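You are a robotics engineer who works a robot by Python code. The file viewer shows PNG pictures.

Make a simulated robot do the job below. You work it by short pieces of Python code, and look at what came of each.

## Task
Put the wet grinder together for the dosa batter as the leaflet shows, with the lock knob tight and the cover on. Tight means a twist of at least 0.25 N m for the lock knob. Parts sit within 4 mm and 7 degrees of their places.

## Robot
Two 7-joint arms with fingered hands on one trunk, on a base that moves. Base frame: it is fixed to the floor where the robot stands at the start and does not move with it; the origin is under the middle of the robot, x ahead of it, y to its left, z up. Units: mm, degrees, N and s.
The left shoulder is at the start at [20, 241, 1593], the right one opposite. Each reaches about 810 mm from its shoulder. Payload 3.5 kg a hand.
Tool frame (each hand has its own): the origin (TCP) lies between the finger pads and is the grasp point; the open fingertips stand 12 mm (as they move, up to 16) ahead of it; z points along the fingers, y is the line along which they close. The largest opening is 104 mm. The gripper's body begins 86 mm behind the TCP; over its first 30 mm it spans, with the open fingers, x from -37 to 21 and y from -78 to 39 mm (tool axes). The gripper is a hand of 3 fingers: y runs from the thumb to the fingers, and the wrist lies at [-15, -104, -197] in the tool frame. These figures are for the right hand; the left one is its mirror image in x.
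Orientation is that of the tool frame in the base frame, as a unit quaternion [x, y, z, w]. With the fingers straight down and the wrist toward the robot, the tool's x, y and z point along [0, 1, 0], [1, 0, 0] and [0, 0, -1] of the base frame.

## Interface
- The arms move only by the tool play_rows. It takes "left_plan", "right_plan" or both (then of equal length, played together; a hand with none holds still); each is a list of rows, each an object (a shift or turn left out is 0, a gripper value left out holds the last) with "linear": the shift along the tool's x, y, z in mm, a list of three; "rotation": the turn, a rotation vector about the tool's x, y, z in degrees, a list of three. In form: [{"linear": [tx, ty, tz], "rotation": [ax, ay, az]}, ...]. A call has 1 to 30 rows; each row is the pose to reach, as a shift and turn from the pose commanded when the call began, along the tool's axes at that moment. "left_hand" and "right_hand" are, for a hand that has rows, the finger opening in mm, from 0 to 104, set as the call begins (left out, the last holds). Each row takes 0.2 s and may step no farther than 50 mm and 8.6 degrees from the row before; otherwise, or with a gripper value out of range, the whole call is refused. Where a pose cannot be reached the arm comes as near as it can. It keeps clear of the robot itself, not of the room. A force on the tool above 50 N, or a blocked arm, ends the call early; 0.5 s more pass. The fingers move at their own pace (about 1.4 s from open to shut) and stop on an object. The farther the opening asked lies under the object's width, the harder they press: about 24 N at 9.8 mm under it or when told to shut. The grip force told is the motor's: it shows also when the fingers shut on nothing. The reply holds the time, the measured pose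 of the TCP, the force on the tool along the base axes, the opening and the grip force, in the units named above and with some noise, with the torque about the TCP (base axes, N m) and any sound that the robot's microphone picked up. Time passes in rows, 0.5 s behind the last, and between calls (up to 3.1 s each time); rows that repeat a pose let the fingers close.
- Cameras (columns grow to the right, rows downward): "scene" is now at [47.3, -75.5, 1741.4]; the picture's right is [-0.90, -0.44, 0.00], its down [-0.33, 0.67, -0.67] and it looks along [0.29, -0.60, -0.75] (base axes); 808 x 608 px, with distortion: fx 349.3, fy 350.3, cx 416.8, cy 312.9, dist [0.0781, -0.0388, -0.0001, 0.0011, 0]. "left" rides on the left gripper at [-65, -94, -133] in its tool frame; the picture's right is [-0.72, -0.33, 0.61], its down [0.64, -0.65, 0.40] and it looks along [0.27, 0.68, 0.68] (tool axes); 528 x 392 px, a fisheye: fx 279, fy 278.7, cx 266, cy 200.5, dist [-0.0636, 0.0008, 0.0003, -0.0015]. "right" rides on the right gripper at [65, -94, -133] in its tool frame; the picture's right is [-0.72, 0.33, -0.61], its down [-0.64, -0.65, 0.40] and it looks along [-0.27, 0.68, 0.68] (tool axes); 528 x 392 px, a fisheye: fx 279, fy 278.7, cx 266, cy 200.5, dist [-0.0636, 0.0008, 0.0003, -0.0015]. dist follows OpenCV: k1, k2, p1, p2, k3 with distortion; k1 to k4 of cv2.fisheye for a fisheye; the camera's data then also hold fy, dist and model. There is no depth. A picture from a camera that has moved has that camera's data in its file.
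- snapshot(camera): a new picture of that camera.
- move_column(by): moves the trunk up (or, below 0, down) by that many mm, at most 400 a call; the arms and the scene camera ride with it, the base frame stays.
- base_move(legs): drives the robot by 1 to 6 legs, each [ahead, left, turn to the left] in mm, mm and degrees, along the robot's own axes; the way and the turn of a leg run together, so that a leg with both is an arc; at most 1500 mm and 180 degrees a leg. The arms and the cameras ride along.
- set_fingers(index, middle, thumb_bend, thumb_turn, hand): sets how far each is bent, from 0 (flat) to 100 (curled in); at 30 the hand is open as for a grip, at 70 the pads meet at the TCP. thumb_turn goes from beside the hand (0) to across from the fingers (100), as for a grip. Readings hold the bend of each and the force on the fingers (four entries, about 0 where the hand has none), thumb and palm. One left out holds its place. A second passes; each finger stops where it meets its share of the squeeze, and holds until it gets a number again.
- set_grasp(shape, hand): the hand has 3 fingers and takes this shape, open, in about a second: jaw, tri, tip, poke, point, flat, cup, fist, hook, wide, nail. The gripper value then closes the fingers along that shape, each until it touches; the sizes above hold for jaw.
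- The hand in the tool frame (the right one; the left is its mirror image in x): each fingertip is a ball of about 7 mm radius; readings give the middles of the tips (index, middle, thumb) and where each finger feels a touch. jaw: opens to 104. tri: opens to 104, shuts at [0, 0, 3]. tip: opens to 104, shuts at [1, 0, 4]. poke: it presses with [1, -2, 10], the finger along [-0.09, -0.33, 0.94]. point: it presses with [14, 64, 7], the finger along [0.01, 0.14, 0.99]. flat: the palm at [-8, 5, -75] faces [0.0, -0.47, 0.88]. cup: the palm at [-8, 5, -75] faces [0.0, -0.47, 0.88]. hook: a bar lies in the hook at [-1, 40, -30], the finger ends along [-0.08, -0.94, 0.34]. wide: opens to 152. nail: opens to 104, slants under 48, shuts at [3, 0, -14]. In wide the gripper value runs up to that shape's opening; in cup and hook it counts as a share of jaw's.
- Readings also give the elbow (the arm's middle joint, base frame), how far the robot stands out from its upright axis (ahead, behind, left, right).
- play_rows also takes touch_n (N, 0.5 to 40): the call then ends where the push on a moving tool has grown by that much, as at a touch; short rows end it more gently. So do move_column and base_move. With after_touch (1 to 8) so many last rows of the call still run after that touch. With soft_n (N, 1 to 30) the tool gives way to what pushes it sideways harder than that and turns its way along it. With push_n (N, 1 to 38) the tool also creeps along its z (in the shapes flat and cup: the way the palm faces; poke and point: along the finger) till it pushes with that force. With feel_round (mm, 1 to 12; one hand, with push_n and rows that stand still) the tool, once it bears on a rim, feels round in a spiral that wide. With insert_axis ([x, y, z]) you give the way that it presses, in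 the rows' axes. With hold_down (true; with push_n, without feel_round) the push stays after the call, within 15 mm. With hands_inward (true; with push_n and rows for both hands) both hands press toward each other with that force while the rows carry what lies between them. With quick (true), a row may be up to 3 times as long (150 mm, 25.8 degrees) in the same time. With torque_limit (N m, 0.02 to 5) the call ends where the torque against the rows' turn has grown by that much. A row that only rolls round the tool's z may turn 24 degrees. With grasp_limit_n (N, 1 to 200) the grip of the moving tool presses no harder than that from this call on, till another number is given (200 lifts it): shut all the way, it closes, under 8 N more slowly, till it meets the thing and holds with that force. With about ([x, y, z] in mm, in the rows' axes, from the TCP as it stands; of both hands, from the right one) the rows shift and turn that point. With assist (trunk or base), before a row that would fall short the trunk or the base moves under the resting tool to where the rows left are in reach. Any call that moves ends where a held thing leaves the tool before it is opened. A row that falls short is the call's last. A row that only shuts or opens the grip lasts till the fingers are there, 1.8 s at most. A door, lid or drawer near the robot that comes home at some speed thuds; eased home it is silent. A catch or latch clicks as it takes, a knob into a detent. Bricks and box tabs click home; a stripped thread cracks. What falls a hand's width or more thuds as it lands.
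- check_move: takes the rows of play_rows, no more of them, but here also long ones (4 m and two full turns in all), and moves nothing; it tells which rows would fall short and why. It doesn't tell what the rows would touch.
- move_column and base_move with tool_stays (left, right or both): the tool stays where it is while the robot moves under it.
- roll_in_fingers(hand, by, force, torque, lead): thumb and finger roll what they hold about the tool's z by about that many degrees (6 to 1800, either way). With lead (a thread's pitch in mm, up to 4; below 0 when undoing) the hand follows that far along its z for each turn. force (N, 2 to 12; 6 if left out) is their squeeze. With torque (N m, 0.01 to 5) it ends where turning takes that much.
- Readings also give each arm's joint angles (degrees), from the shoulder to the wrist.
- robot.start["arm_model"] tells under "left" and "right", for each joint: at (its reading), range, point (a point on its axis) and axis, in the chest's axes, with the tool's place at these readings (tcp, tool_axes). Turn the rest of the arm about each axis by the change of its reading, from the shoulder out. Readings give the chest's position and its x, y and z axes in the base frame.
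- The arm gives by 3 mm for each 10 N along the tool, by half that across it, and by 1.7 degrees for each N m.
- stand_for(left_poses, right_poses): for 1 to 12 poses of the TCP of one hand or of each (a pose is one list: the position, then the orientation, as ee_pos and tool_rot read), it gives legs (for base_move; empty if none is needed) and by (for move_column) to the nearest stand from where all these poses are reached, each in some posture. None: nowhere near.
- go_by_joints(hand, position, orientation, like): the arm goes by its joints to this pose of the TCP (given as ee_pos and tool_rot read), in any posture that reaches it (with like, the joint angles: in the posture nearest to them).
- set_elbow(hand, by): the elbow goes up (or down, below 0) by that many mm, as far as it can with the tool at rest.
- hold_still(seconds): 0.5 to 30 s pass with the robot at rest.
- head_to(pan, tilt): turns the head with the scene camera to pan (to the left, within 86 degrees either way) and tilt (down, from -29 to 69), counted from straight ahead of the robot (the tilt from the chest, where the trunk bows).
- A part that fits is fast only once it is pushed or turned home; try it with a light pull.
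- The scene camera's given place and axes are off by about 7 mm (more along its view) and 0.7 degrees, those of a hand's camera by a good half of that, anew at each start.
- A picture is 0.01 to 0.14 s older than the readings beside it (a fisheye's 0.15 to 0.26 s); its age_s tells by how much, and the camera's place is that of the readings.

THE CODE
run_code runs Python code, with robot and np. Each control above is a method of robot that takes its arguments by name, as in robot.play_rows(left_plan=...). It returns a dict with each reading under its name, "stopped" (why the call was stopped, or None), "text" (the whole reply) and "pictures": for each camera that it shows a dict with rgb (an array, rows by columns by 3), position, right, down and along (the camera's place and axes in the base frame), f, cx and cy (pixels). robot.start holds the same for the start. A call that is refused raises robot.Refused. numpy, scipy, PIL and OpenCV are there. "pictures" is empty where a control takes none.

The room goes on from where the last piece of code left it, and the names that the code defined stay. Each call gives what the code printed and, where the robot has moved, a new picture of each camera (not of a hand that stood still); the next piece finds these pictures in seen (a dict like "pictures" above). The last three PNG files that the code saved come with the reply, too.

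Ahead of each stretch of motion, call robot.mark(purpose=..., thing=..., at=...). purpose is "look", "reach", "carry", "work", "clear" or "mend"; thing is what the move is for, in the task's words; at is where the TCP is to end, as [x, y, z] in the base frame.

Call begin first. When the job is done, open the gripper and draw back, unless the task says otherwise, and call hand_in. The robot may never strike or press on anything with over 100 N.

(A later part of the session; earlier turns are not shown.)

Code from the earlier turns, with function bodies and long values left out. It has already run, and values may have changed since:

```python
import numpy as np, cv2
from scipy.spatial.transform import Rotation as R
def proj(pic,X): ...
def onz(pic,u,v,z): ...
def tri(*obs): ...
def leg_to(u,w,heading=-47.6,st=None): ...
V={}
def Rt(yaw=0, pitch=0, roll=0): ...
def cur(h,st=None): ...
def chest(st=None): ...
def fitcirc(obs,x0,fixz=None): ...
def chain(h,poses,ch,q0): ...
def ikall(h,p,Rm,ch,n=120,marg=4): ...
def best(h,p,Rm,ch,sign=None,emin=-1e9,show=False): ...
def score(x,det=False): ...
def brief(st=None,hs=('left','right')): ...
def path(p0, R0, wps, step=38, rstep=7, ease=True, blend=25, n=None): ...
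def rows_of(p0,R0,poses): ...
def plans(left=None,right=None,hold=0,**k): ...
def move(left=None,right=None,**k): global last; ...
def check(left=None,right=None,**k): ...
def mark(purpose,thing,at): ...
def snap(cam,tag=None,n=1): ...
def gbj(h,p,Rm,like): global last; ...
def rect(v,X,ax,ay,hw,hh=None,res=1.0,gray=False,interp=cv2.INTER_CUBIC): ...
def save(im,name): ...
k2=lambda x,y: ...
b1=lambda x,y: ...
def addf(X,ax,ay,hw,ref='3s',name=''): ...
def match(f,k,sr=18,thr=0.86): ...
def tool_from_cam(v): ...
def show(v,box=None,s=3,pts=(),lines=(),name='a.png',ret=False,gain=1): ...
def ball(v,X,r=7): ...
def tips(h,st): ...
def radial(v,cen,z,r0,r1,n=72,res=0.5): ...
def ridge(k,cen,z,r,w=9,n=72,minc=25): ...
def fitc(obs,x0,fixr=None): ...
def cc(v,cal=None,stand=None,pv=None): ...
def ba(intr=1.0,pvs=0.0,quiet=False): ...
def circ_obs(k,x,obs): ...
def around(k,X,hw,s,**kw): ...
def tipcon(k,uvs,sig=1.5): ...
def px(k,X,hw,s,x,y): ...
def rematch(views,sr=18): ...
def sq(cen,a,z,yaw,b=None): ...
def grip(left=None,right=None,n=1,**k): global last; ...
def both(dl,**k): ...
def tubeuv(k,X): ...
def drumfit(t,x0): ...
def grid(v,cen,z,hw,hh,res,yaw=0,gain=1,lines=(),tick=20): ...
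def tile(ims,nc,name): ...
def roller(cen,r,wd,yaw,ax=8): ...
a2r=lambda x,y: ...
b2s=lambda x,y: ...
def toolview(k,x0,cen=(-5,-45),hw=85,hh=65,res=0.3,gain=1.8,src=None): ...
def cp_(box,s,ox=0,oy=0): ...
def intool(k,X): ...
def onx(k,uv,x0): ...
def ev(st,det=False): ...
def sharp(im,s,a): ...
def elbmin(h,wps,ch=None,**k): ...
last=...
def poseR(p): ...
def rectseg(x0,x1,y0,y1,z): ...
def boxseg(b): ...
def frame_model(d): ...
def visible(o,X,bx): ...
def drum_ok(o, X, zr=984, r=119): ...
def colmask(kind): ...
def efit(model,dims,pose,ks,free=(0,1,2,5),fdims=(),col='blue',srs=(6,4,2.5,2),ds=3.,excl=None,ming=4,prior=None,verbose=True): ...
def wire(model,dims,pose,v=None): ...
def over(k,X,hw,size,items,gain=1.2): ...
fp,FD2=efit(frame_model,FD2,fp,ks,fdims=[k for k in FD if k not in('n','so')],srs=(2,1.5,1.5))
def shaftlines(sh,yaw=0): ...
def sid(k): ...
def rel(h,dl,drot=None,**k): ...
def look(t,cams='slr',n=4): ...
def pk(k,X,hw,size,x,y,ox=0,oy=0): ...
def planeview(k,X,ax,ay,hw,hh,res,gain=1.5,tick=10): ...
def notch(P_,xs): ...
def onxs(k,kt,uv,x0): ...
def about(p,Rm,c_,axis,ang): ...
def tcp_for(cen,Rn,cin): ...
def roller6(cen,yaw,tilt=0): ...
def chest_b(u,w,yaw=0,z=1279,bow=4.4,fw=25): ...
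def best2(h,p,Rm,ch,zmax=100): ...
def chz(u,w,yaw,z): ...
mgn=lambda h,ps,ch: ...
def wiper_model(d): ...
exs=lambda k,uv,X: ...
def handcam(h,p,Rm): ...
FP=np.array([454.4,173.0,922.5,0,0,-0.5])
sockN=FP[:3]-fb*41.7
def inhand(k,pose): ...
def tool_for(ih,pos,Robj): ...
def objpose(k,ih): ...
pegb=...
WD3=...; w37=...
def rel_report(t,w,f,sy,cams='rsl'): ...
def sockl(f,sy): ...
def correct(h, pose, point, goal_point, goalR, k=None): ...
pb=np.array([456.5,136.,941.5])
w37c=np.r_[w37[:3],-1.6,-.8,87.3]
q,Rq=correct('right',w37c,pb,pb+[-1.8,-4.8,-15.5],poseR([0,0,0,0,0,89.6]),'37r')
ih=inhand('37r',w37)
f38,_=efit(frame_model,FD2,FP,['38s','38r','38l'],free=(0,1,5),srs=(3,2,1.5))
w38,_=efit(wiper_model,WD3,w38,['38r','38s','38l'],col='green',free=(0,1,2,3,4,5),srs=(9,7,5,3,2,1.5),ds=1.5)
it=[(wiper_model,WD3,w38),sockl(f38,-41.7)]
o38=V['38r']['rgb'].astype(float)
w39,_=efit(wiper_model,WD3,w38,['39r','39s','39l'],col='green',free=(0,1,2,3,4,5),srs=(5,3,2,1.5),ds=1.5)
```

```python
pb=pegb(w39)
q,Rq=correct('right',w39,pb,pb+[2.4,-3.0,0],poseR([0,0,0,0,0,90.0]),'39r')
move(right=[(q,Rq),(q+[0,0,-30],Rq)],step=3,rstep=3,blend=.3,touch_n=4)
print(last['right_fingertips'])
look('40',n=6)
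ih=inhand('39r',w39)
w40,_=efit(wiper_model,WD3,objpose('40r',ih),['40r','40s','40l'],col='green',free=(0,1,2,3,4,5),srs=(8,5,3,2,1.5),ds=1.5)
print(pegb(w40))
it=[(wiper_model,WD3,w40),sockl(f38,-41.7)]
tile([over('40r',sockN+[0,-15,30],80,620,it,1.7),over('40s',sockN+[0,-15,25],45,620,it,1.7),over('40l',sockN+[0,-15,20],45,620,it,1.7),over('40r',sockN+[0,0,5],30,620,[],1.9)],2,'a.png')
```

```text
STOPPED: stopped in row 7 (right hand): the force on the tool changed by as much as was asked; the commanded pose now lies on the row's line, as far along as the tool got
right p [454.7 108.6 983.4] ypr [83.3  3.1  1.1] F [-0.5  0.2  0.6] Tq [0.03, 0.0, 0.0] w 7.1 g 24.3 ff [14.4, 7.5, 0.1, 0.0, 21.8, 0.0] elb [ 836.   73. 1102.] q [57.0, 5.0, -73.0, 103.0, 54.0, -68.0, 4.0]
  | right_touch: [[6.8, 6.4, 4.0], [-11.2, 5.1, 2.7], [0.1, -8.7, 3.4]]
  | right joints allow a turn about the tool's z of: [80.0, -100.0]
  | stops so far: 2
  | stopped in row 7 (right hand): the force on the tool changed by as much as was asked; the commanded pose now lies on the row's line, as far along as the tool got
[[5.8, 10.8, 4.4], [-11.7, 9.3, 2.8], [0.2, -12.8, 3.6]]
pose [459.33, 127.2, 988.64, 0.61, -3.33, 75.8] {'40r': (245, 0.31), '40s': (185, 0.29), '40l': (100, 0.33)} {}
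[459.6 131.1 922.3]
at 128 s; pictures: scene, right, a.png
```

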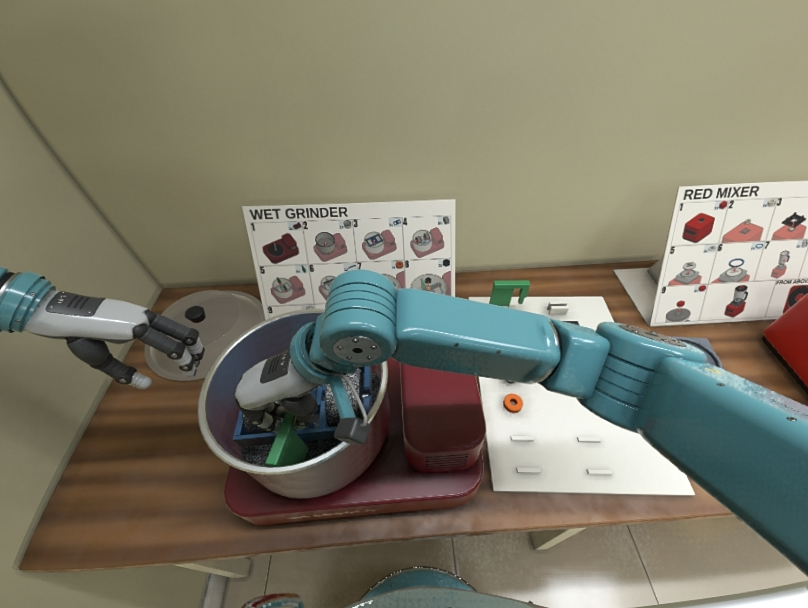

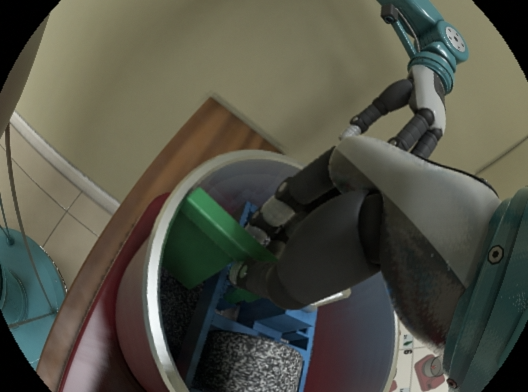

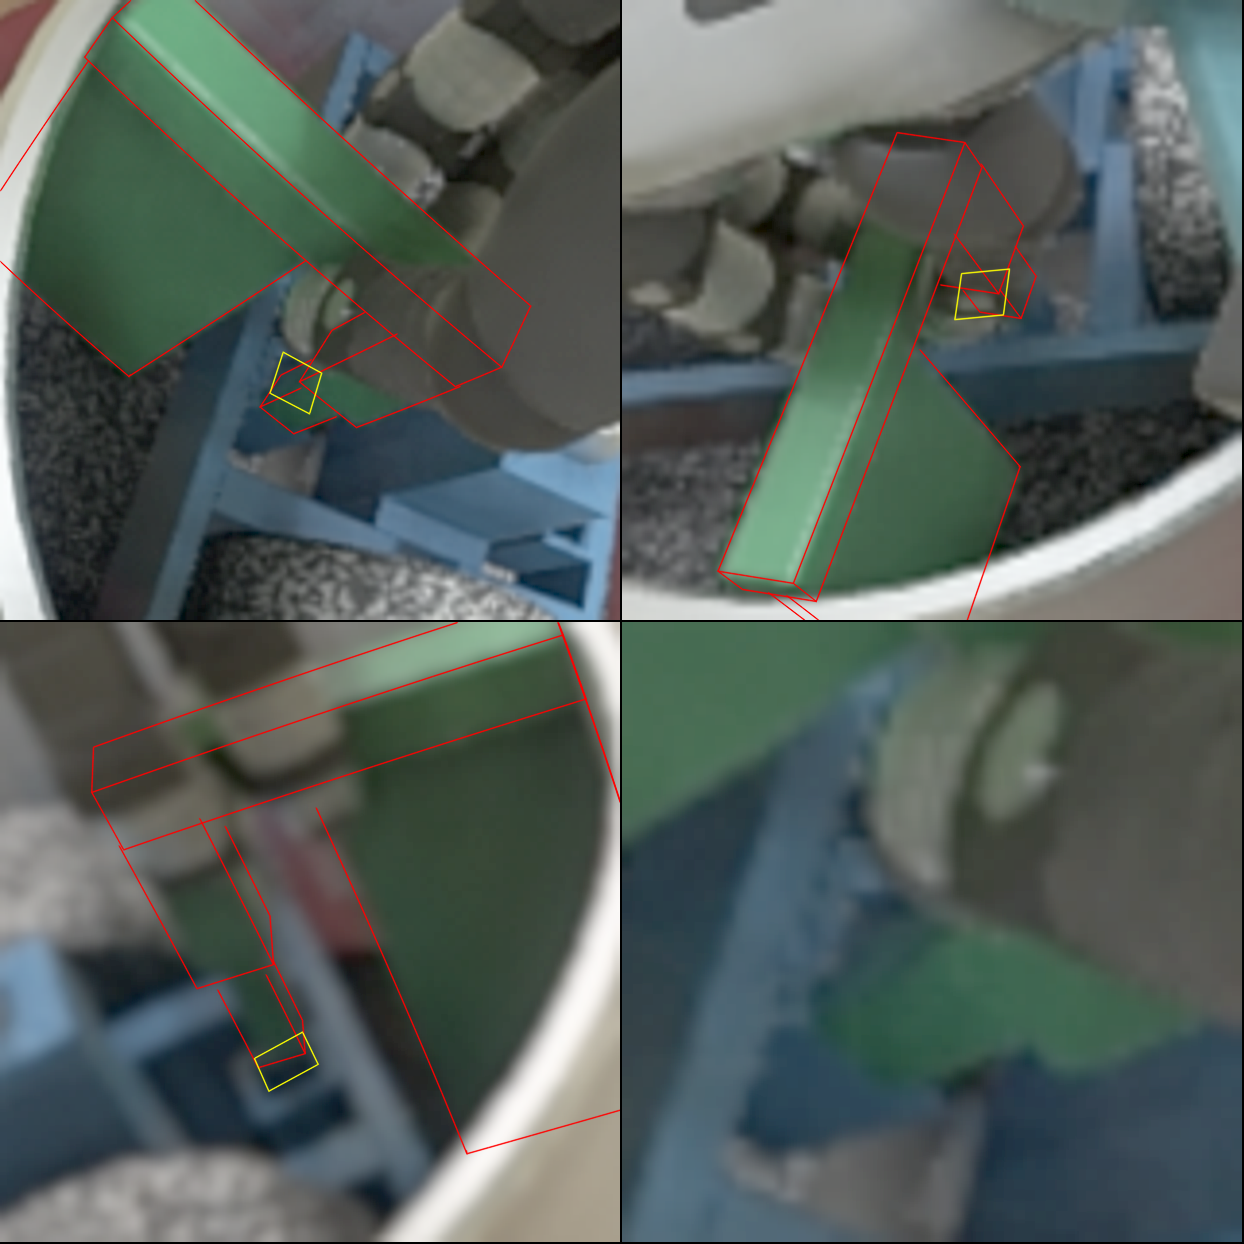

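```python
mark('mend','first wiper',cur('right')[0]+[0,0,3])
rel('right',[[0,0,3.5]],step=4,hold=3,right_hand=7.5); print(last['right_fingertips'],last['right_bend'])
look('41',n=4)
ih=inhand('40r',w40)
def wfit(t,ihs,h='r',cams='rsl'):
    best_=None
    for i_ in ihs:
        w,_=efit(wiper_model,WD3,objpose(t+h,i_),[t+c_ for c_ in cams],col='green',free=(0,1,2,3,4,5),srs=(8,5,3,2,1.5),ds=1.5); best_=w
    return best_
ih0=inhand('36r',np.array([1034,427.2,866,-0.5,0.2,-4.8]))
w41=wfit('41',[ih,ih0]); print(pegb(w41),inhand('41r',w41)[0],R.from_matrix(inhand('41r',w41)[1]@ih0[1].T).as_rotvec(degrees=True))
tile([over('41r',sockN+[0,-15,30],80,620,[(wiper_model,WD3,w41)],1.7)],1,'a.png')
```

```text
right p [454.7 108.6 986. ] ypr [83.3  3.1  1.1] F [ 0.5  0.9 -0.2] Tq [0.04, 0.0, -0.04] w 9.3 g 4.0 ff [2.7, 1.5, 0.0, 0.0, 4.2, 0.0] elb [ 839.   74. 1101.] q [58.0, 5.0, -73.0, 103.0, 54.0, -69.0, 4.0]
  | left_mean force: [0.1, 0.12, 0.1]
  | right_mean force: [0.8, -0.88, -0.28]
  | right_touch: [[6.1, 7.6, 4.6], [-10.4, 3.9, 4.6], [-1.7, -8.8, 2.7]]
  | right joints allow a turn about the tool's z of: [80.0, -100.0]
  | stops so far: 2
[[5.5, 12.2, 4.0], [-11.3, 9.9, 3.6], [-0.1, -14.2, 2.2]] [66.0, 68.0, 66.0, 100.0]
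pose [458.8, 126.87, 991.47, 2.25, -4.76, 75.27] {'41r': (253, 0.39), '41s': (144, 0.62), '41l': (112, 0.38)} {}
pose [458.84, 126.84, 991.49, 2.27, -4.79, 75.23] {'41r': (253, 0.38), '41s': (142, 0.6), '41l': (113, 0.35)} {}
[457.7 132.9 925.3] [-18.5  -3.5  -7. ] [ 0.7 -6.6  7.9]
at 129 s; pictures: scene, a.png
```

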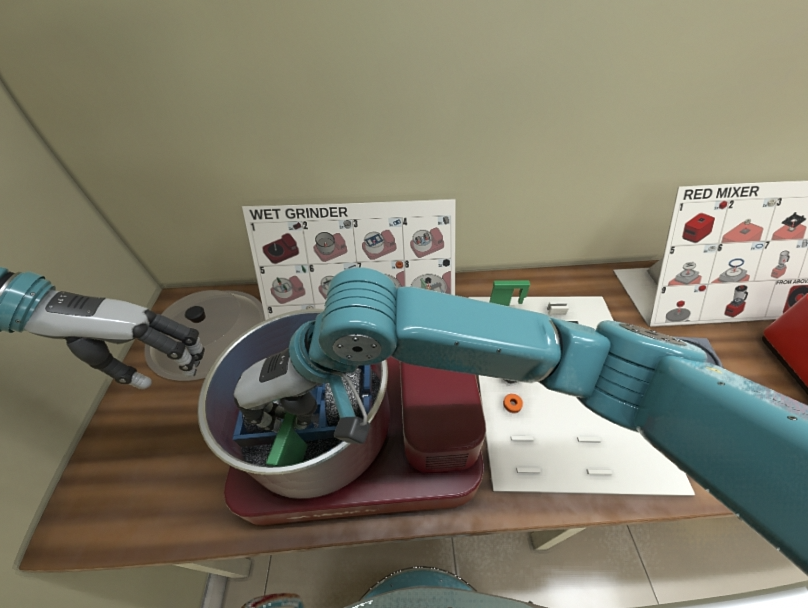

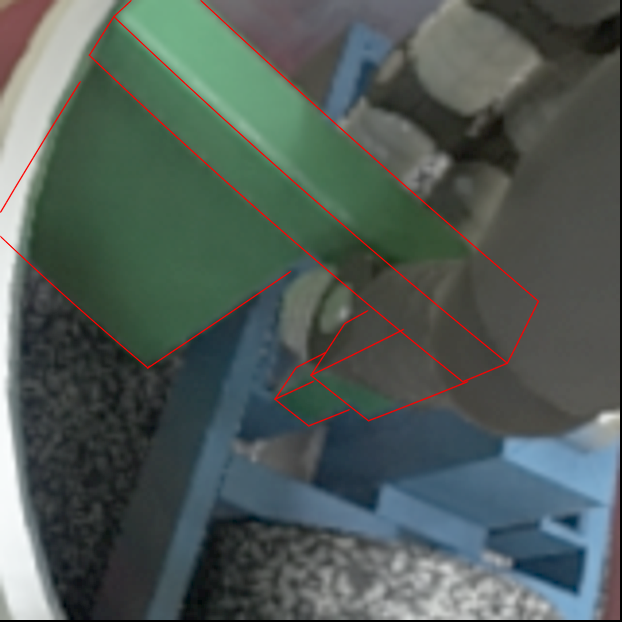

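```python
pb=pegb(w41); SN=np.array([454.4,131.4,922.5])
q,Rq=correct('right',w41,pb,[SN[0],SN[1]+.3,925.5],poseR([0,0,0,0,0,89.8]),'41r')
move(right=[(q,Rq)],step=3,rstep=4,touch_n=3,hold=1)
print(last['right_fingertips'])
look('42',n=6)
ih=inhand('41r',w41)
w42=wfit('42',[ih]); print(pegb(w42),inhand('42r',w42)[0],R.from_matrix(inhand('42r',w42)[1]@ih[1].T).as_rotvec(degrees=True))
f42,_=efit(frame_model,FD2,FP,['42s','42r','42l'],free=(0,1,5),srs=(3,2,1.5))
rel_report('42',w42,f42,-41.7)
it=[(wiper_model,WD3,w42),sockl(f42,-41.7)]
tile([over(k,sockN+[0,0,5],hw,400,i_,1.9) for i_ in(it,[]) for k,hw in(('42r',25),('42s',16),('42l',18))],3,'a.png')
```

```text
right p [454.6 110.8 988.1] ypr [97.5  1.5  6.2] F [-0.8 -0.5 -1. ] Tq [-0.0, 0.01, -0.02] w 7.8 g 3.1 ff [2.4, 1.5, 0.0, 0.0, 3.7, 0.0] elb [ 820.   85. 1120.] q [61.0, 2.0, -71.0, 91.0, 73.0, -71.0, -18.0]
  | right_touch: [[6.0, 5.7, 4.5], [-9.7, 4.6, 3.8], [-1.5, -9.3, 4.2]]
  | right joints allow a turn about the tool's z of: [130.0, -70.0]
  | stops so far: 2
[[5.5, 12.2, 4.0], [-11.3, 9.9, 3.6], [0.0, -15.0, 3.1]]
pose [454.29, 129.76, 993.07, -1.78, -1.07, 92.16] {'42r': (296, 0.35), '42s': (231, 0.69), '42l': (128, 0.34)} {}
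[456.3 131.1 926.6] [-17.9  -2.1  -7.3] [ 2.2 -0.9 -2.2]
pose [454.19, 171.7, 922.5, 0.0, 0.0, -0.59] {'42s': (220, 0.3), '42r': (199, 0.31), '42l': (157, 0.76)} {}
42r peg [456.1 130.9 926.6] peg-socket [2.3 1.2 4.1]
42s peg [456.9 132.4 926.6] peg-socket [2.8 2.1 4.1]
42l peg [456.  131.6 926.6] peg-socket [ 3.4 -0.   4.1]
at 131 s; pictures: scene, right, a.png
```

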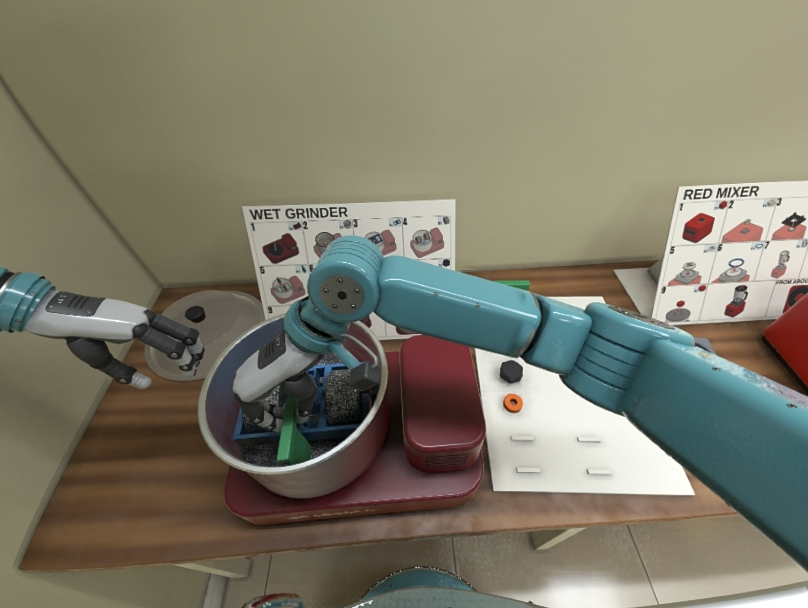

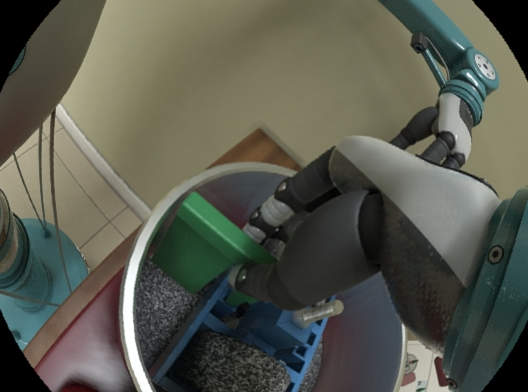

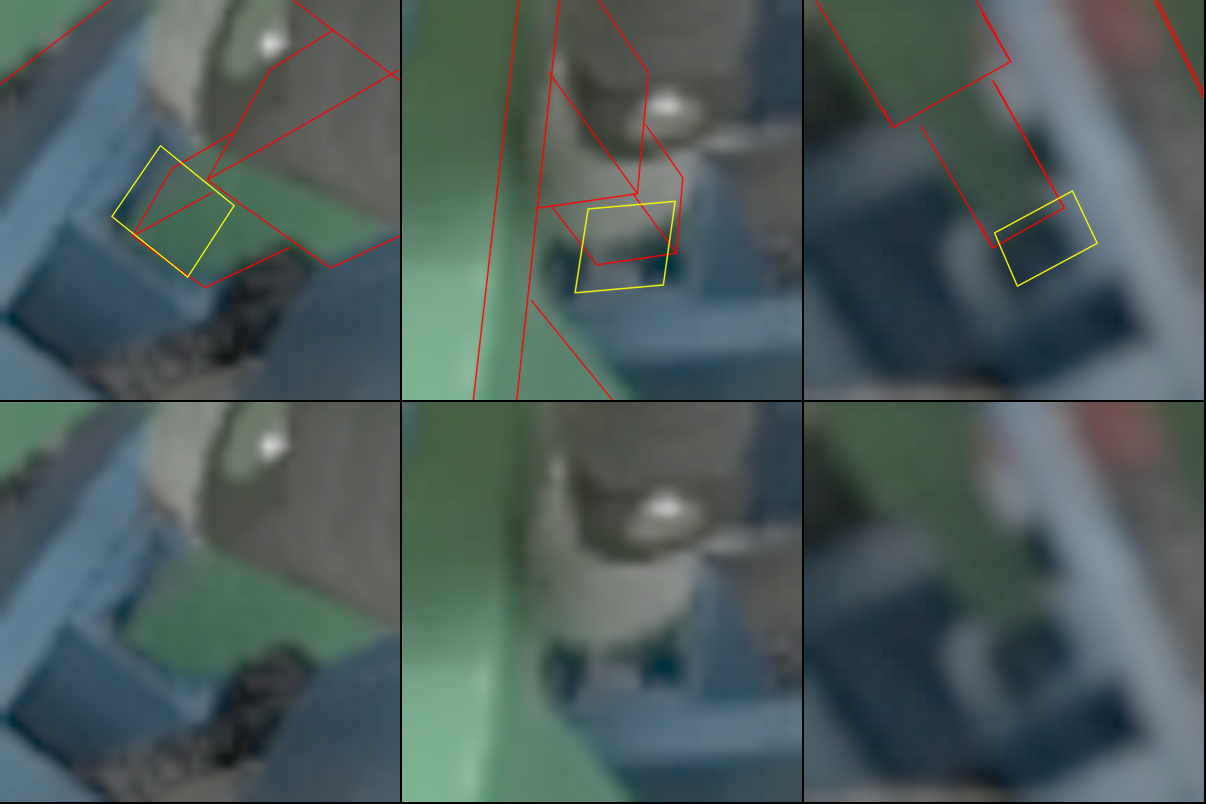

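```python
pb=pegb(w42)
q,Rq=correct('right',w42,pb,pb+[-2.2,-0.5,-1.5],poseR([0,0,0,-.5,-.3,90.0]),'42r')
mark('carry','first wiper',q-[0,0,25])
move(right=[(q,Rq),(q+[0,0,-30],Rq)],step=2,rstep=2,blend=.3,touch_n=3)
print(last['right_fingertips'])
look('43',n=6)
ih=inhand('42r',w42)
w43=wfit('43',[ih]); print(pegb(w43),inhand('43r',w43)[0],R.from_matrix(inhand('43r',w43)[1]@ih[1].T).as_rotvec(degrees=True))
it=[(wiper_model,WD3,w43),sockl(f42,-41.7)]
tile([over(k,sockN+[0,0,5],hw,400,i_,1.9) for i_ in(it,[]) for k,hw in(('43r',35),('43s',22),('43l',24))],3,'a.png')
```

```text
STOPPED: stopped in row 18 (right hand): the force on the tool changed by as much as was asked; the commanded pose now lies on the row's line, as far along as the tool got
right p [453.  111.7 956.8] ypr [95.2  2.6  6.8] F [-0.1 -0.3  1.2] Tq [-0.0, 0.01, 0.03] w 8.8 g 1.8 ff [1.9, 1.2, 0.0, 0.0, 3.1, 0.1] elb [ 826.   73. 1104.] q [57.0, 3.0, -72.0, 90.0, 70.0, -67.0, -18.0]
  | right_touch: [[6.8, 6.2, 3.5], [-10.4, 5.3, 3.8], [-0.1, -8.0, 2.8]]
  | right joints allow a turn about the tool's z of: [130.0, -70.0]
  | stops so far: 2
  | stopped in row 18 (right hand): the force on the tool changed by as much as was asked; the commanded pose now lies on the row's line, as far along as the tool got
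[[5.5, 12.2, 4.0], [-11.3, 9.9, 3.6], [0.0, -15.0, 3.1]]
pose [454.12, 130.59, 962.33, 1.66, -1.36, 90.33] {'43r': (208, 0.33), '43s': (194, 0.61), '43l': (72, 0.3)} {}
[452.2 132.2 895.9] [-18.3  -1.6  -7. ] [-2.2 -1.2 -0.6]
at 135 s; pictures: scene, right, a.png
```

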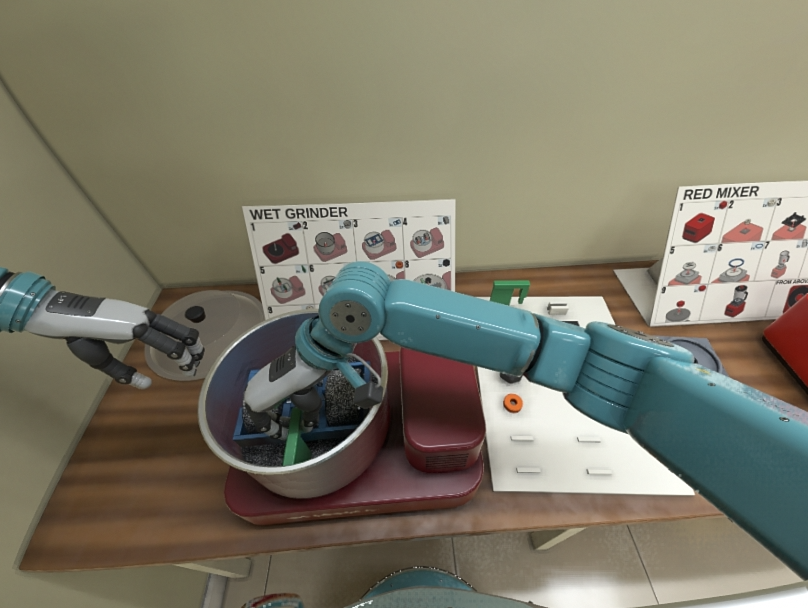

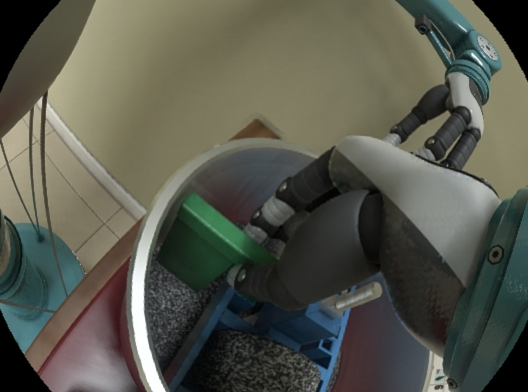

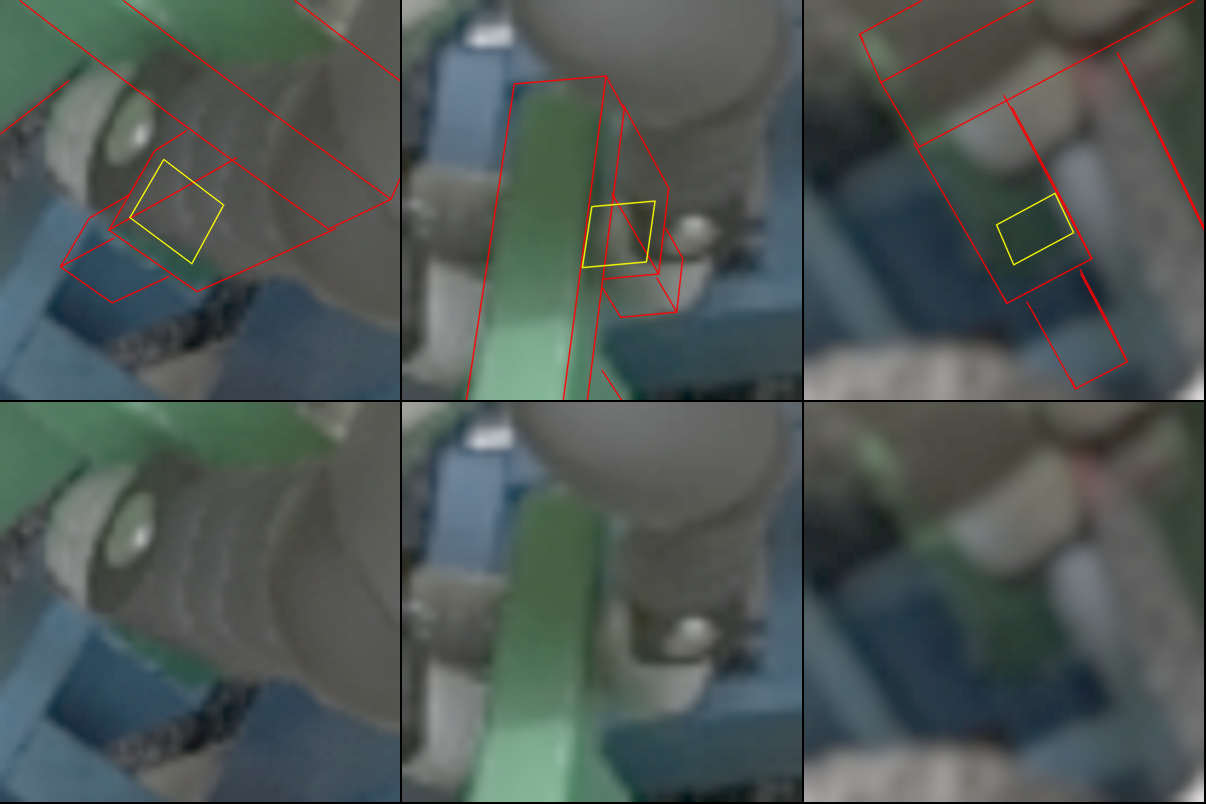

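```python
def ride(p,Rm,s0,s1):
    Q=R.from_euler('z',s1[2]-s0[2],degrees=True).as_matrix(); return np.r_[s1[:2],0]+Q@(np.array(p,float)-np.r_[s0[:2],0]),Q@Rm
SB=np.array([597.5,-220.7,0.2]);SL=np.array([680,-221,-35.]);SC=np.array([530,-221,0.])
w1=np.array([890.6,438.6,863,0,0,-4.9]); g1w=w1[:3]+poseR(w1)@[-24,0,-2.0]
print(mgn('left',[(g1w,Rt(-4.9)),(g1w+[-20,-60,190],Rt(-4.9)),(g1w+[-40,-100,260],Rt(-15))],chest_b(*SL)),mgn('left',[([454,239,1115],Rt(-90)),([454,239,960],Rt(-90))],chest_b(*SC)))
LP=ride(g1w+[-30,-70,180],Rt(-4.9),SL,SB); print(LP[0],mgn('left',[LP],chest()))
RP=([770,130,1045],Rt(35)); print(ride(*RP,SB,SL)[0],ride(*RP,SB,SC)[0])
mark('clear','first wiper',RP[0])
grip(right=26)
p,Rm=cur('right');pl,Rl=cur('left')
Rw=[(p+[0,-2,85],Rm),([600,115,1050],Rt(70)),RP]
Lw=[(pl+[0,20,35],Rt(-68,8,-8)),([320,300,1055],Rt(-20,3,-2)),LP]
print(elbmin('left',Lw,step=34))
r=check(left=Lw,right=Rw,step=34,blend=18)
```

```text
[40, 37, 37] [49, 54]
[ 384.5  353.1 1041. ] [37]
[1023.1  -33.9 1045. ] [ 703.7  129.1 1045. ]
right p [452.8 111.7 956.7] ypr [95.2  2.6  6.8] F [-0.3 -0.   0.5] Tq [-0.03, -0.03, 0.0] w 26.4 g 0.1 ff [0.0, 0.0, 0.0, 0.1, 0.0, 0.1] elb [ 827.   73. 1106.] q [57.0, 3.0, -72.0, 90.0, 70.0, -67.0, -18.0]
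  | left_mean force: [-0.1, -0.07, 0.21]
  | right_mean force: [-0.01, 0.03, 0.34]
  | right joints allow a turn about the tool's z of: [130.0, -70.0]
  | stops so far: 2
[75, 72, 71, 72, 73, 76, 79, 84, 90, 98, 107, 118, 131, 146, 163, 182, 197, 203]
18 rows: right hand would fall short: row 17, 18 (row 17: joint 4 at its end (1 is at the shoulder); short by 8.0 mm and 2.0 degrees; the last pose is in reach with the trunk moved by 50.0 mm; with assist the robot looks for a place from which the rows are in reach)
left fingertips at the last pose, as now bent (base frame): [[659.0, -868.0, 1037.0], [664.0, -852.0, 1037.0], [603.0, -844.0, 1038.0]]
right fingertips at the last pose, as now bent (base frame): [[218.0, -949.0, 1041.0], [214.0, -965.0, 1041.0], [176.0, -946.0, 1042.0]]
at 137 s; pictures: scene, right
```

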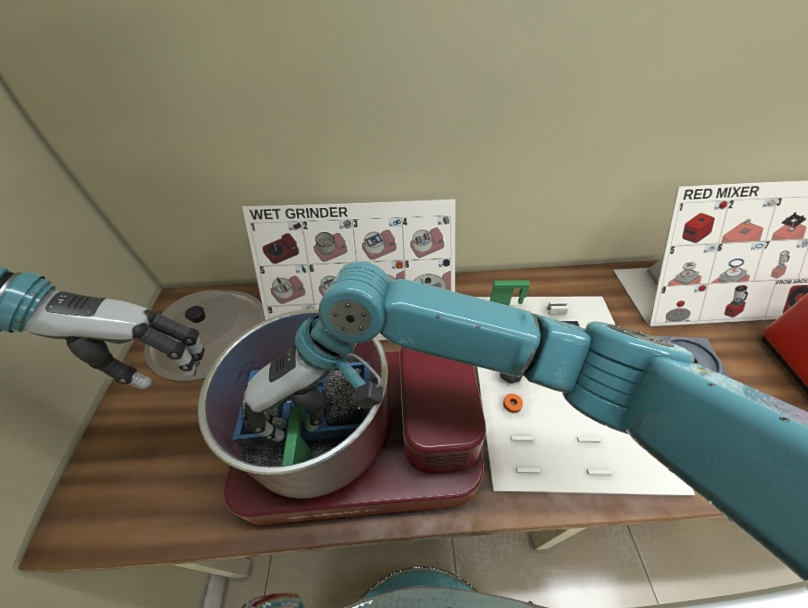

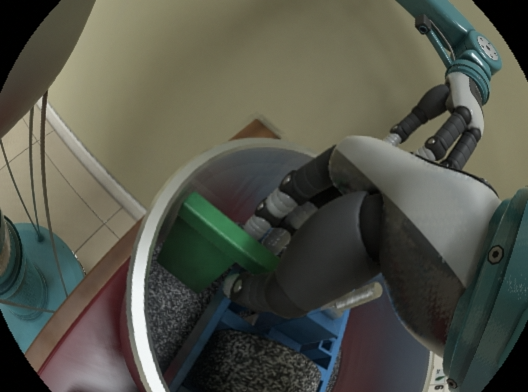

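```python
import inspect
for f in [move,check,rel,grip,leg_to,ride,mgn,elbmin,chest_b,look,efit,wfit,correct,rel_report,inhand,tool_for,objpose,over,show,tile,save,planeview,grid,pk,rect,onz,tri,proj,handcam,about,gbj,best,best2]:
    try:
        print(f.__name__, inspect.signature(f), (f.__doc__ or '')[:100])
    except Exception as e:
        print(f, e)
brief()
print(LP, SL, SC, SB, g1w, w1)
```

```text
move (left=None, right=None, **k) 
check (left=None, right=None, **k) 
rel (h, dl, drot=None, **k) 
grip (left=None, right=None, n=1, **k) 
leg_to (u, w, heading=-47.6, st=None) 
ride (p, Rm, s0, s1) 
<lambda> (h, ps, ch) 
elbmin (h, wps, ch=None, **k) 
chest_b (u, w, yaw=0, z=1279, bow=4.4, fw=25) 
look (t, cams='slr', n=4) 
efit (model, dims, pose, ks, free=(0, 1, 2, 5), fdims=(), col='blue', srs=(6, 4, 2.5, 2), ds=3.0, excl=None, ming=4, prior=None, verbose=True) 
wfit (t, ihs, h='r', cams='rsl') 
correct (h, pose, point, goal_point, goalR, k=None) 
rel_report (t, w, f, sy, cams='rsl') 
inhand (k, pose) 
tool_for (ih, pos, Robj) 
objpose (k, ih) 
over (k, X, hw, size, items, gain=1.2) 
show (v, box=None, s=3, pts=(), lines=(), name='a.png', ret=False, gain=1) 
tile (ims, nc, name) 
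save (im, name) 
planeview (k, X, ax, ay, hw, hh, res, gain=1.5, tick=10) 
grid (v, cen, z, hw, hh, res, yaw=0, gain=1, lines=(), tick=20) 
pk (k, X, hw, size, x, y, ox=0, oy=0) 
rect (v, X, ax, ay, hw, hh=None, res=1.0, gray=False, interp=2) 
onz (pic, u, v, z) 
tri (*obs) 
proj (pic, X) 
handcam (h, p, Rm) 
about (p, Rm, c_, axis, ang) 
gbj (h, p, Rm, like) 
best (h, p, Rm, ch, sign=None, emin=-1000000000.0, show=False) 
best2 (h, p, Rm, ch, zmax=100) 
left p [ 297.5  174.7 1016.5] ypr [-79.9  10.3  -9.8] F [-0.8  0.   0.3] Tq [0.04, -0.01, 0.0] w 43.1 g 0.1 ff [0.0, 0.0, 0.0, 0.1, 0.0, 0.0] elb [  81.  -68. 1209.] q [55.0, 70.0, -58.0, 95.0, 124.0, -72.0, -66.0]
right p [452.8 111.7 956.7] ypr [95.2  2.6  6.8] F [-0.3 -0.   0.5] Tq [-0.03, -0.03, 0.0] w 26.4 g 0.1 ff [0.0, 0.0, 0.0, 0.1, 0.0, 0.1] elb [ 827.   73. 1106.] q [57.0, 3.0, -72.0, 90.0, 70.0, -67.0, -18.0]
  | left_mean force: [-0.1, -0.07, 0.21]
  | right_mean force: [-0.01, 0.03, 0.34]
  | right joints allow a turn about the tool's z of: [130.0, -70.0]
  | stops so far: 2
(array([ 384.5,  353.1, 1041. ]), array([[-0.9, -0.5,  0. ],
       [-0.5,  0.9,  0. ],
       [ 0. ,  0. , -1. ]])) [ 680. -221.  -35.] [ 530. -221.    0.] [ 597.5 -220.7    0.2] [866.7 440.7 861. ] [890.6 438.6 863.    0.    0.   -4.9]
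at 137 s; pictures: none, as the robot has not moved
```

```python
look('44')
show('44s',s=1.6,name='a.png',gain=1.2)
tile([show('44r',s=1.4,ret=True,gain=1.2),show('44l',s=1.4,ret=True,gain=1.2)],2,'b.png')
show('35r',s=2.2,name='c.png',gain=1.2)
```

```text
at 137 s; pictures: a.png, b.png, c.png
```

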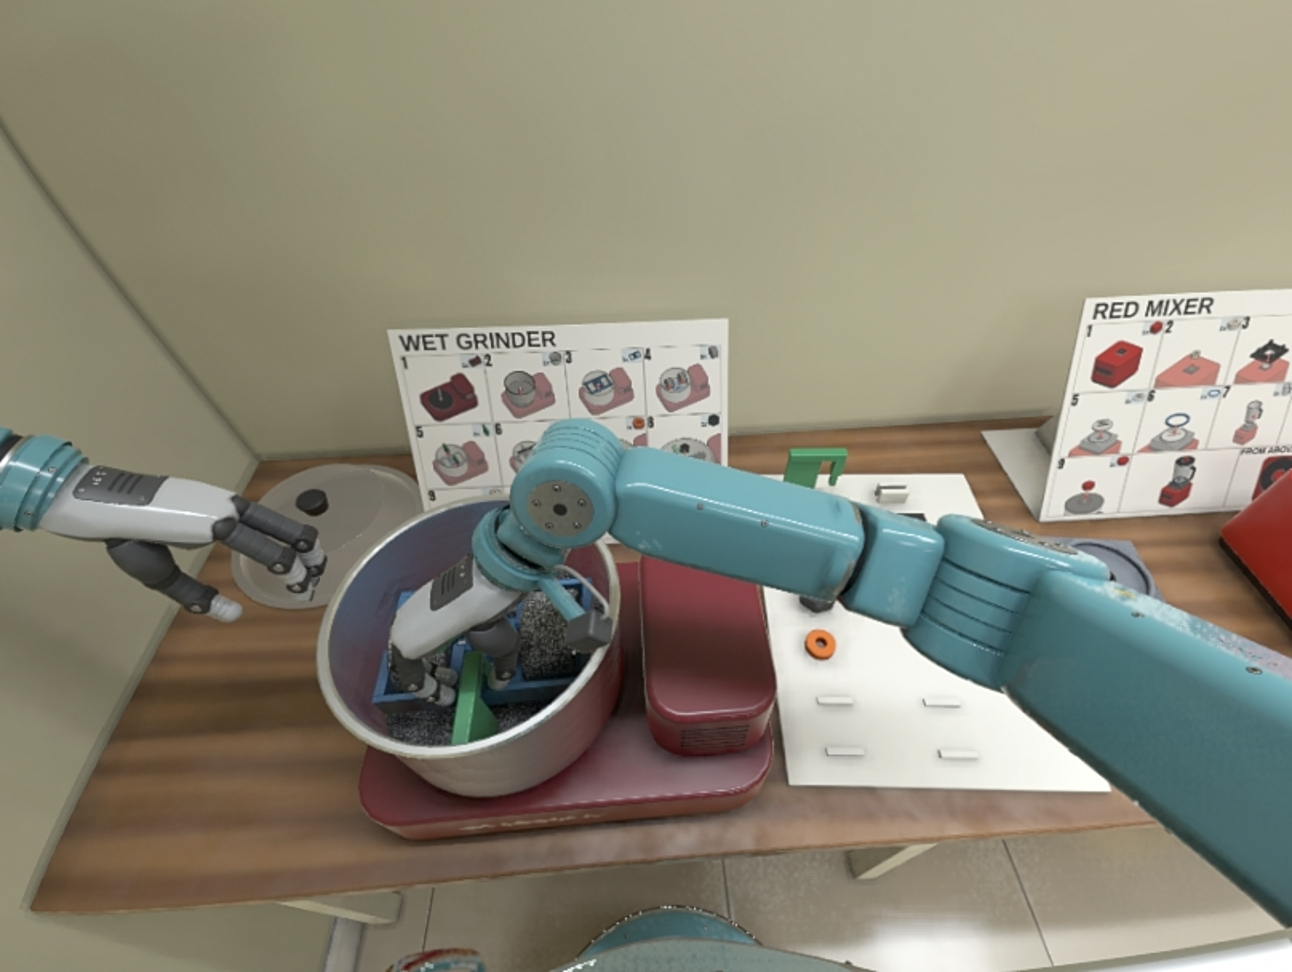

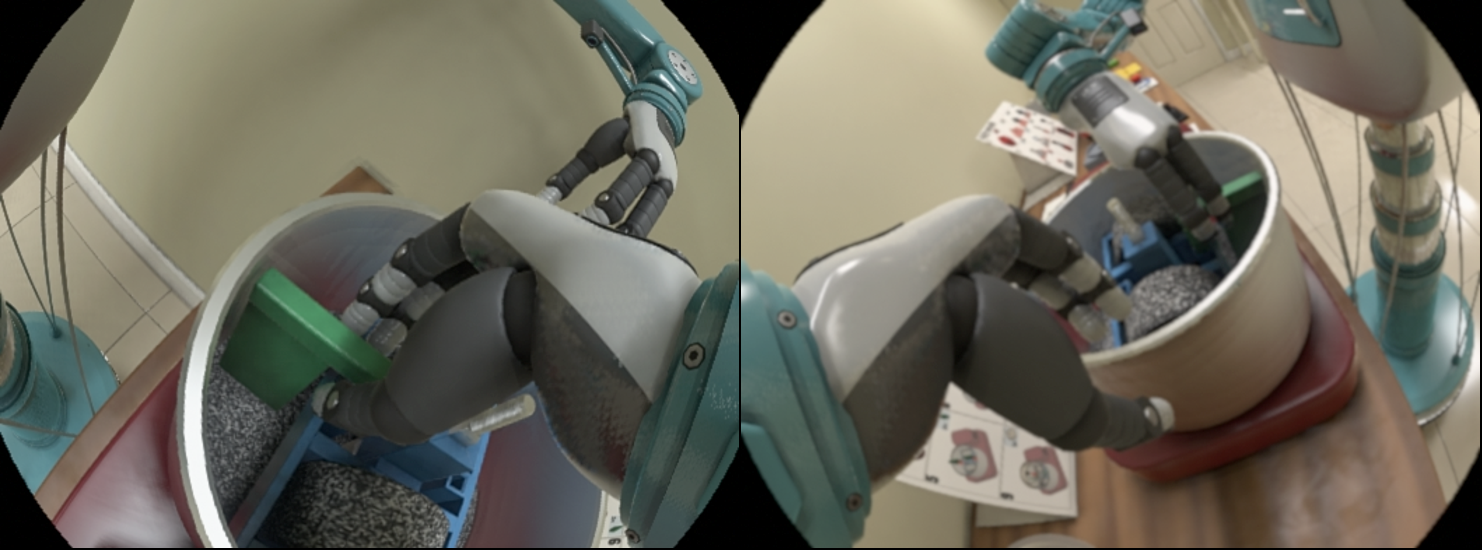

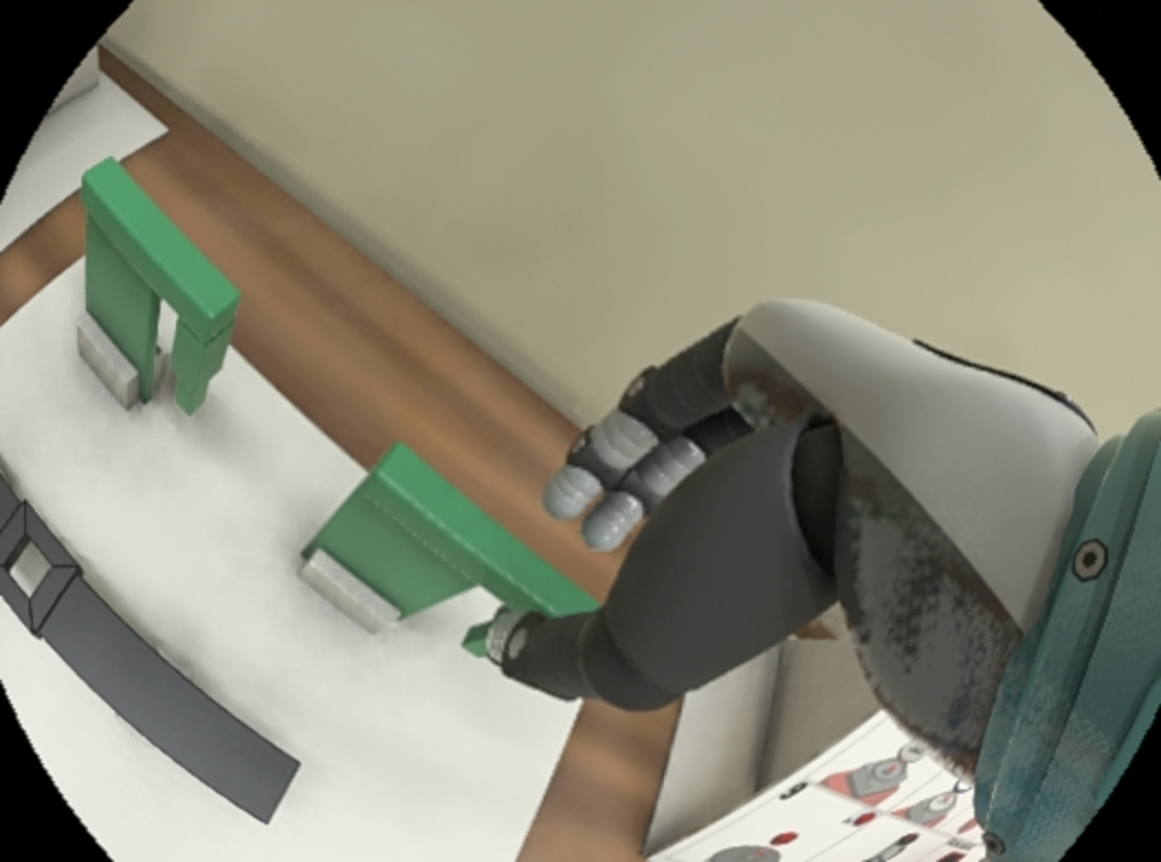

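```python
p,Rm=cur('right');pl,Rl=cur('left')
for RP in [([800,215,1045],Rt(45)),([820,230,1040],Rt(30)),([790,200,1050],Rt(55))]:
    Rw=[(p+[0,-2,85],Rm),([620,150,1050],Rt(72)),RP]
    Lw=[(pl+[0,20,35],Rt(-68,8,-8)),([320,300,1055],Rt(-20,3,-2)),LP]
    check(left=Lw,right=Rw)
    print(ride(*RP,SB,SL)[0],ride(*RP,SB,SC)[0])
print(elbmin('left',Lw))
print(ride(*LP,SB,SL)[0], R.from_matrix(ride(*LP,SB,SL)[1]@Rt(0).T).as_euler('ZYX',degrees=True))
for f in np.linspace(0,1,6):
    s=SB+(SL-SB)*f; print(s, ride(*LP,SB,s)[0])
```

```text
18 rows: every row is in reach
left fingertips at the last pose, as now bent (base frame): [[659.0, -868.0, 1037.0], [664.0, -852.0, 1037.0], [603.0, -844.0, 1038.0]]
right fingertips at the last pose, as now bent (base frame): [[253.0, -1028.0, 1041.0], [252.0, -1045.0, 1041.0], [211.0, -1032.0, 1042.0]]
[1096.6   18.3 1045. ] [ 734.  214. 1045.]
18 rows: every row is in reach
left fingertips at the last pose, as now bent (base frame): [[659.0, -868.0, 1037.0], [664.0, -852.0, 1037.0], [603.0, -844.0, 1038.0]]
right fingertips at the last pose, as now bent (base frame): [[249.0, -1058.0, 1036.0], [244.0, -1074.0, 1036.0], [208.0, -1051.0, 1037.0]]
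[1121.6   19.  1040. ] [ 754.1  228.9 1040. ]
18 rows: every row is in reach
left fingertips at the last pose, as now bent (base frame): [[659.0, -868.0, 1037.0], [664.0, -852.0, 1037.0], [603.0, -844.0, 1038.0]]
right fingertips at the last pose, as now bent (base frame): [[249.0, -1007.0, 1046.0], [251.0, -1023.0, 1046.0], [209.0, -1018.0, 1047.0]]
[1079.8   11.8 1050. ] [ 724.  199. 1050.]
[75, 72, 71, 72, 73, 76, 79, 84, 90, 98, 107, 118, 131, 146, 163, 182, 197, 203]
[ 836.7  370.7 1041. ] [-4.9  0.   0. ]
[ 597.5 -220.7    0.2] [ 384.5  353.1 1041. ]
[ 614.  -220.8   -6.8] [ 472.9  374.8 1041. ]
[ 630.5 -220.8  -13.9] [ 563.5  387.5 1041. ]
[ 647.  -220.9  -20.9] [ 655.   391.1 1041. ]
[ 663.5 -220.9  -28. ] [ 746.5  385.5 1041. ]
[ 680. -221.  -35.] [ 836.7  370.7 1041. ]
at 137 s; pictures: scene
```

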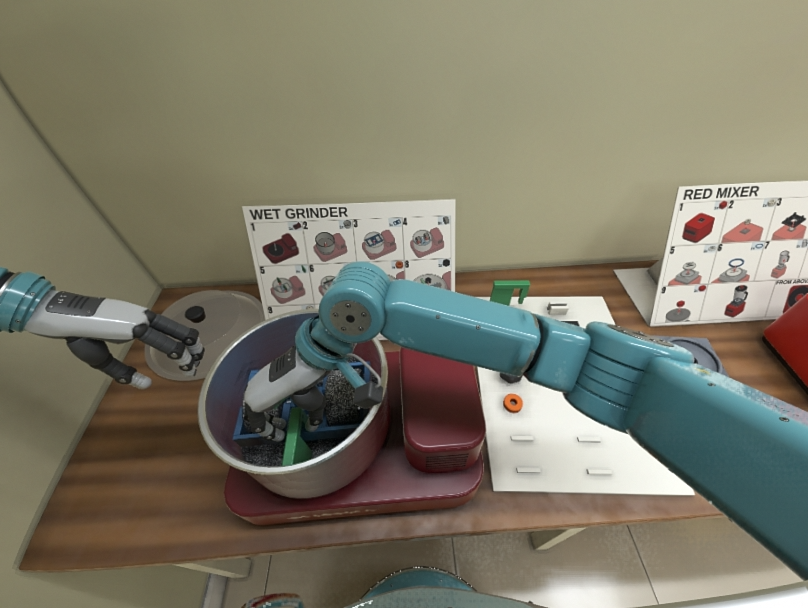

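```python
RP=([820,230,1040],Rt(30))
Rw=[(p+[0,-2,85],Rm),([620,150,1050],Rt(72)),RP]
mark('clear','near wiper',RP[0])
move(left=Lw,right=Rw,left_hand=36)
look('45')
print(last['text'])
```

```text
left p [ 384.7  353.2 1041. ] ypr [30.5  0.  -0.2] F [-0.2  0.4 -0.2] Tq [-0.01, -0.02, 0.02] w 34.5 g 0.1 ff [0.0, 0.1, 0.0, 0.0, 0.0, 0.0] elb [ 213.   73. 1194.] q [73.0, 33.0, -68.0, 94.0, 36.0, -96.0, 80.0]
right p [ 821.9  232.  1040.2] ypr [30.3  0.3  0. ] F [-0.3  0.8  0.1] Tq [0.0, 0.0, 0.0] w 26.1 g 0.0 ff [0.0, 0.0, 0.0, 0.0, 0.0, 0.0] elb [1087.  -38. 1177.] q [50.0, 60.0, -46.0, 123.0, 60.0, -70.0, 24.0]
  | left joints allow a turn about the tool's z of: [130.0, -80.0]
  | right joints allow a turn about the tool's z of: [130.0, -190.0]
  | stops so far: 2
clock: 140.9
left_ee_pos: [632.1, -853.7, 1041.0]
left_tool_rot: [0.804, 0.594, -0.001, 0.001]
left_wrist_force: [0.4, -0.2, -0.2]
left_wrist_torque: [-0.01, 0.02, 0.02]
left_gripper_width: 34.5
left_grasp_force: 0.1
left_shape: jaw
left_bend: [56.0, 56.0, 58.0, 100.0]
left_finger forces: [0.0, 0.1, 0.0, 0.0, 0.0, 0.0]
left_fingertips: [[-5.9, 25.7, 4.4], [11.6, 25.0, 3.5], [-0.1, -24.7, 3.2]]
left_joint angles: [73.1, 33.2, -67.6, 93.9, 35.7, -96.2, 80.2]
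left_elbow: [569.7, -531.3, 1193.6]
right_ee_pos: [227.5, -1059.0, 1040.2]
right_tool_rot: [0.806, 0.593, 0.002, 0.002]
right_wrist_force: [0.8, -0.4, 0.1]
right_wrist_torque: [0.0, 0.0, 0.0]
right_gripper_width: 26.1
right_grasp_force: 0.0
right_shape: jaw
right_bend: [60.0, 60.0, 59.0, 100.0]
right_finger forces: [0.0, 0.0, 0.0, 0.0, 0.0, 0.0]
right_fingertips: [[6.7, 19.9, 4.5], [-11.4, 20.1, 3.7], [-0.4, -21.2, 2.9]]
right_joint angles: [50.1, 59.6, -46.0, 122.9, 59.8, -69.8, 23.8]
right_elbow: [-150.9, -1038.5, 1177.4]
left joints allow a turn about the tool's z of: [130.0, -80.0]
right joints allow a turn about the tool's z of: [130.0, -190.0]
trunk travel left (down, up): [-374.0, 381.0]
robot x, y, heading: [87.8, -573.8, -47.4]
stands out: [628.0, 240.0, 457.0, 565.0]
chest position: [104.2, -592.9, 1279.8]
chest axes: [[0.6751, -0.7338, -0.0753], [0.7359, 0.6771, 0.0001], [0.0509, -0.0555, 0.9972]]
head pan, tilt: [-5.0, 49.9]
stops so far: 2
at 141 s; pictures: scene, right, left
```

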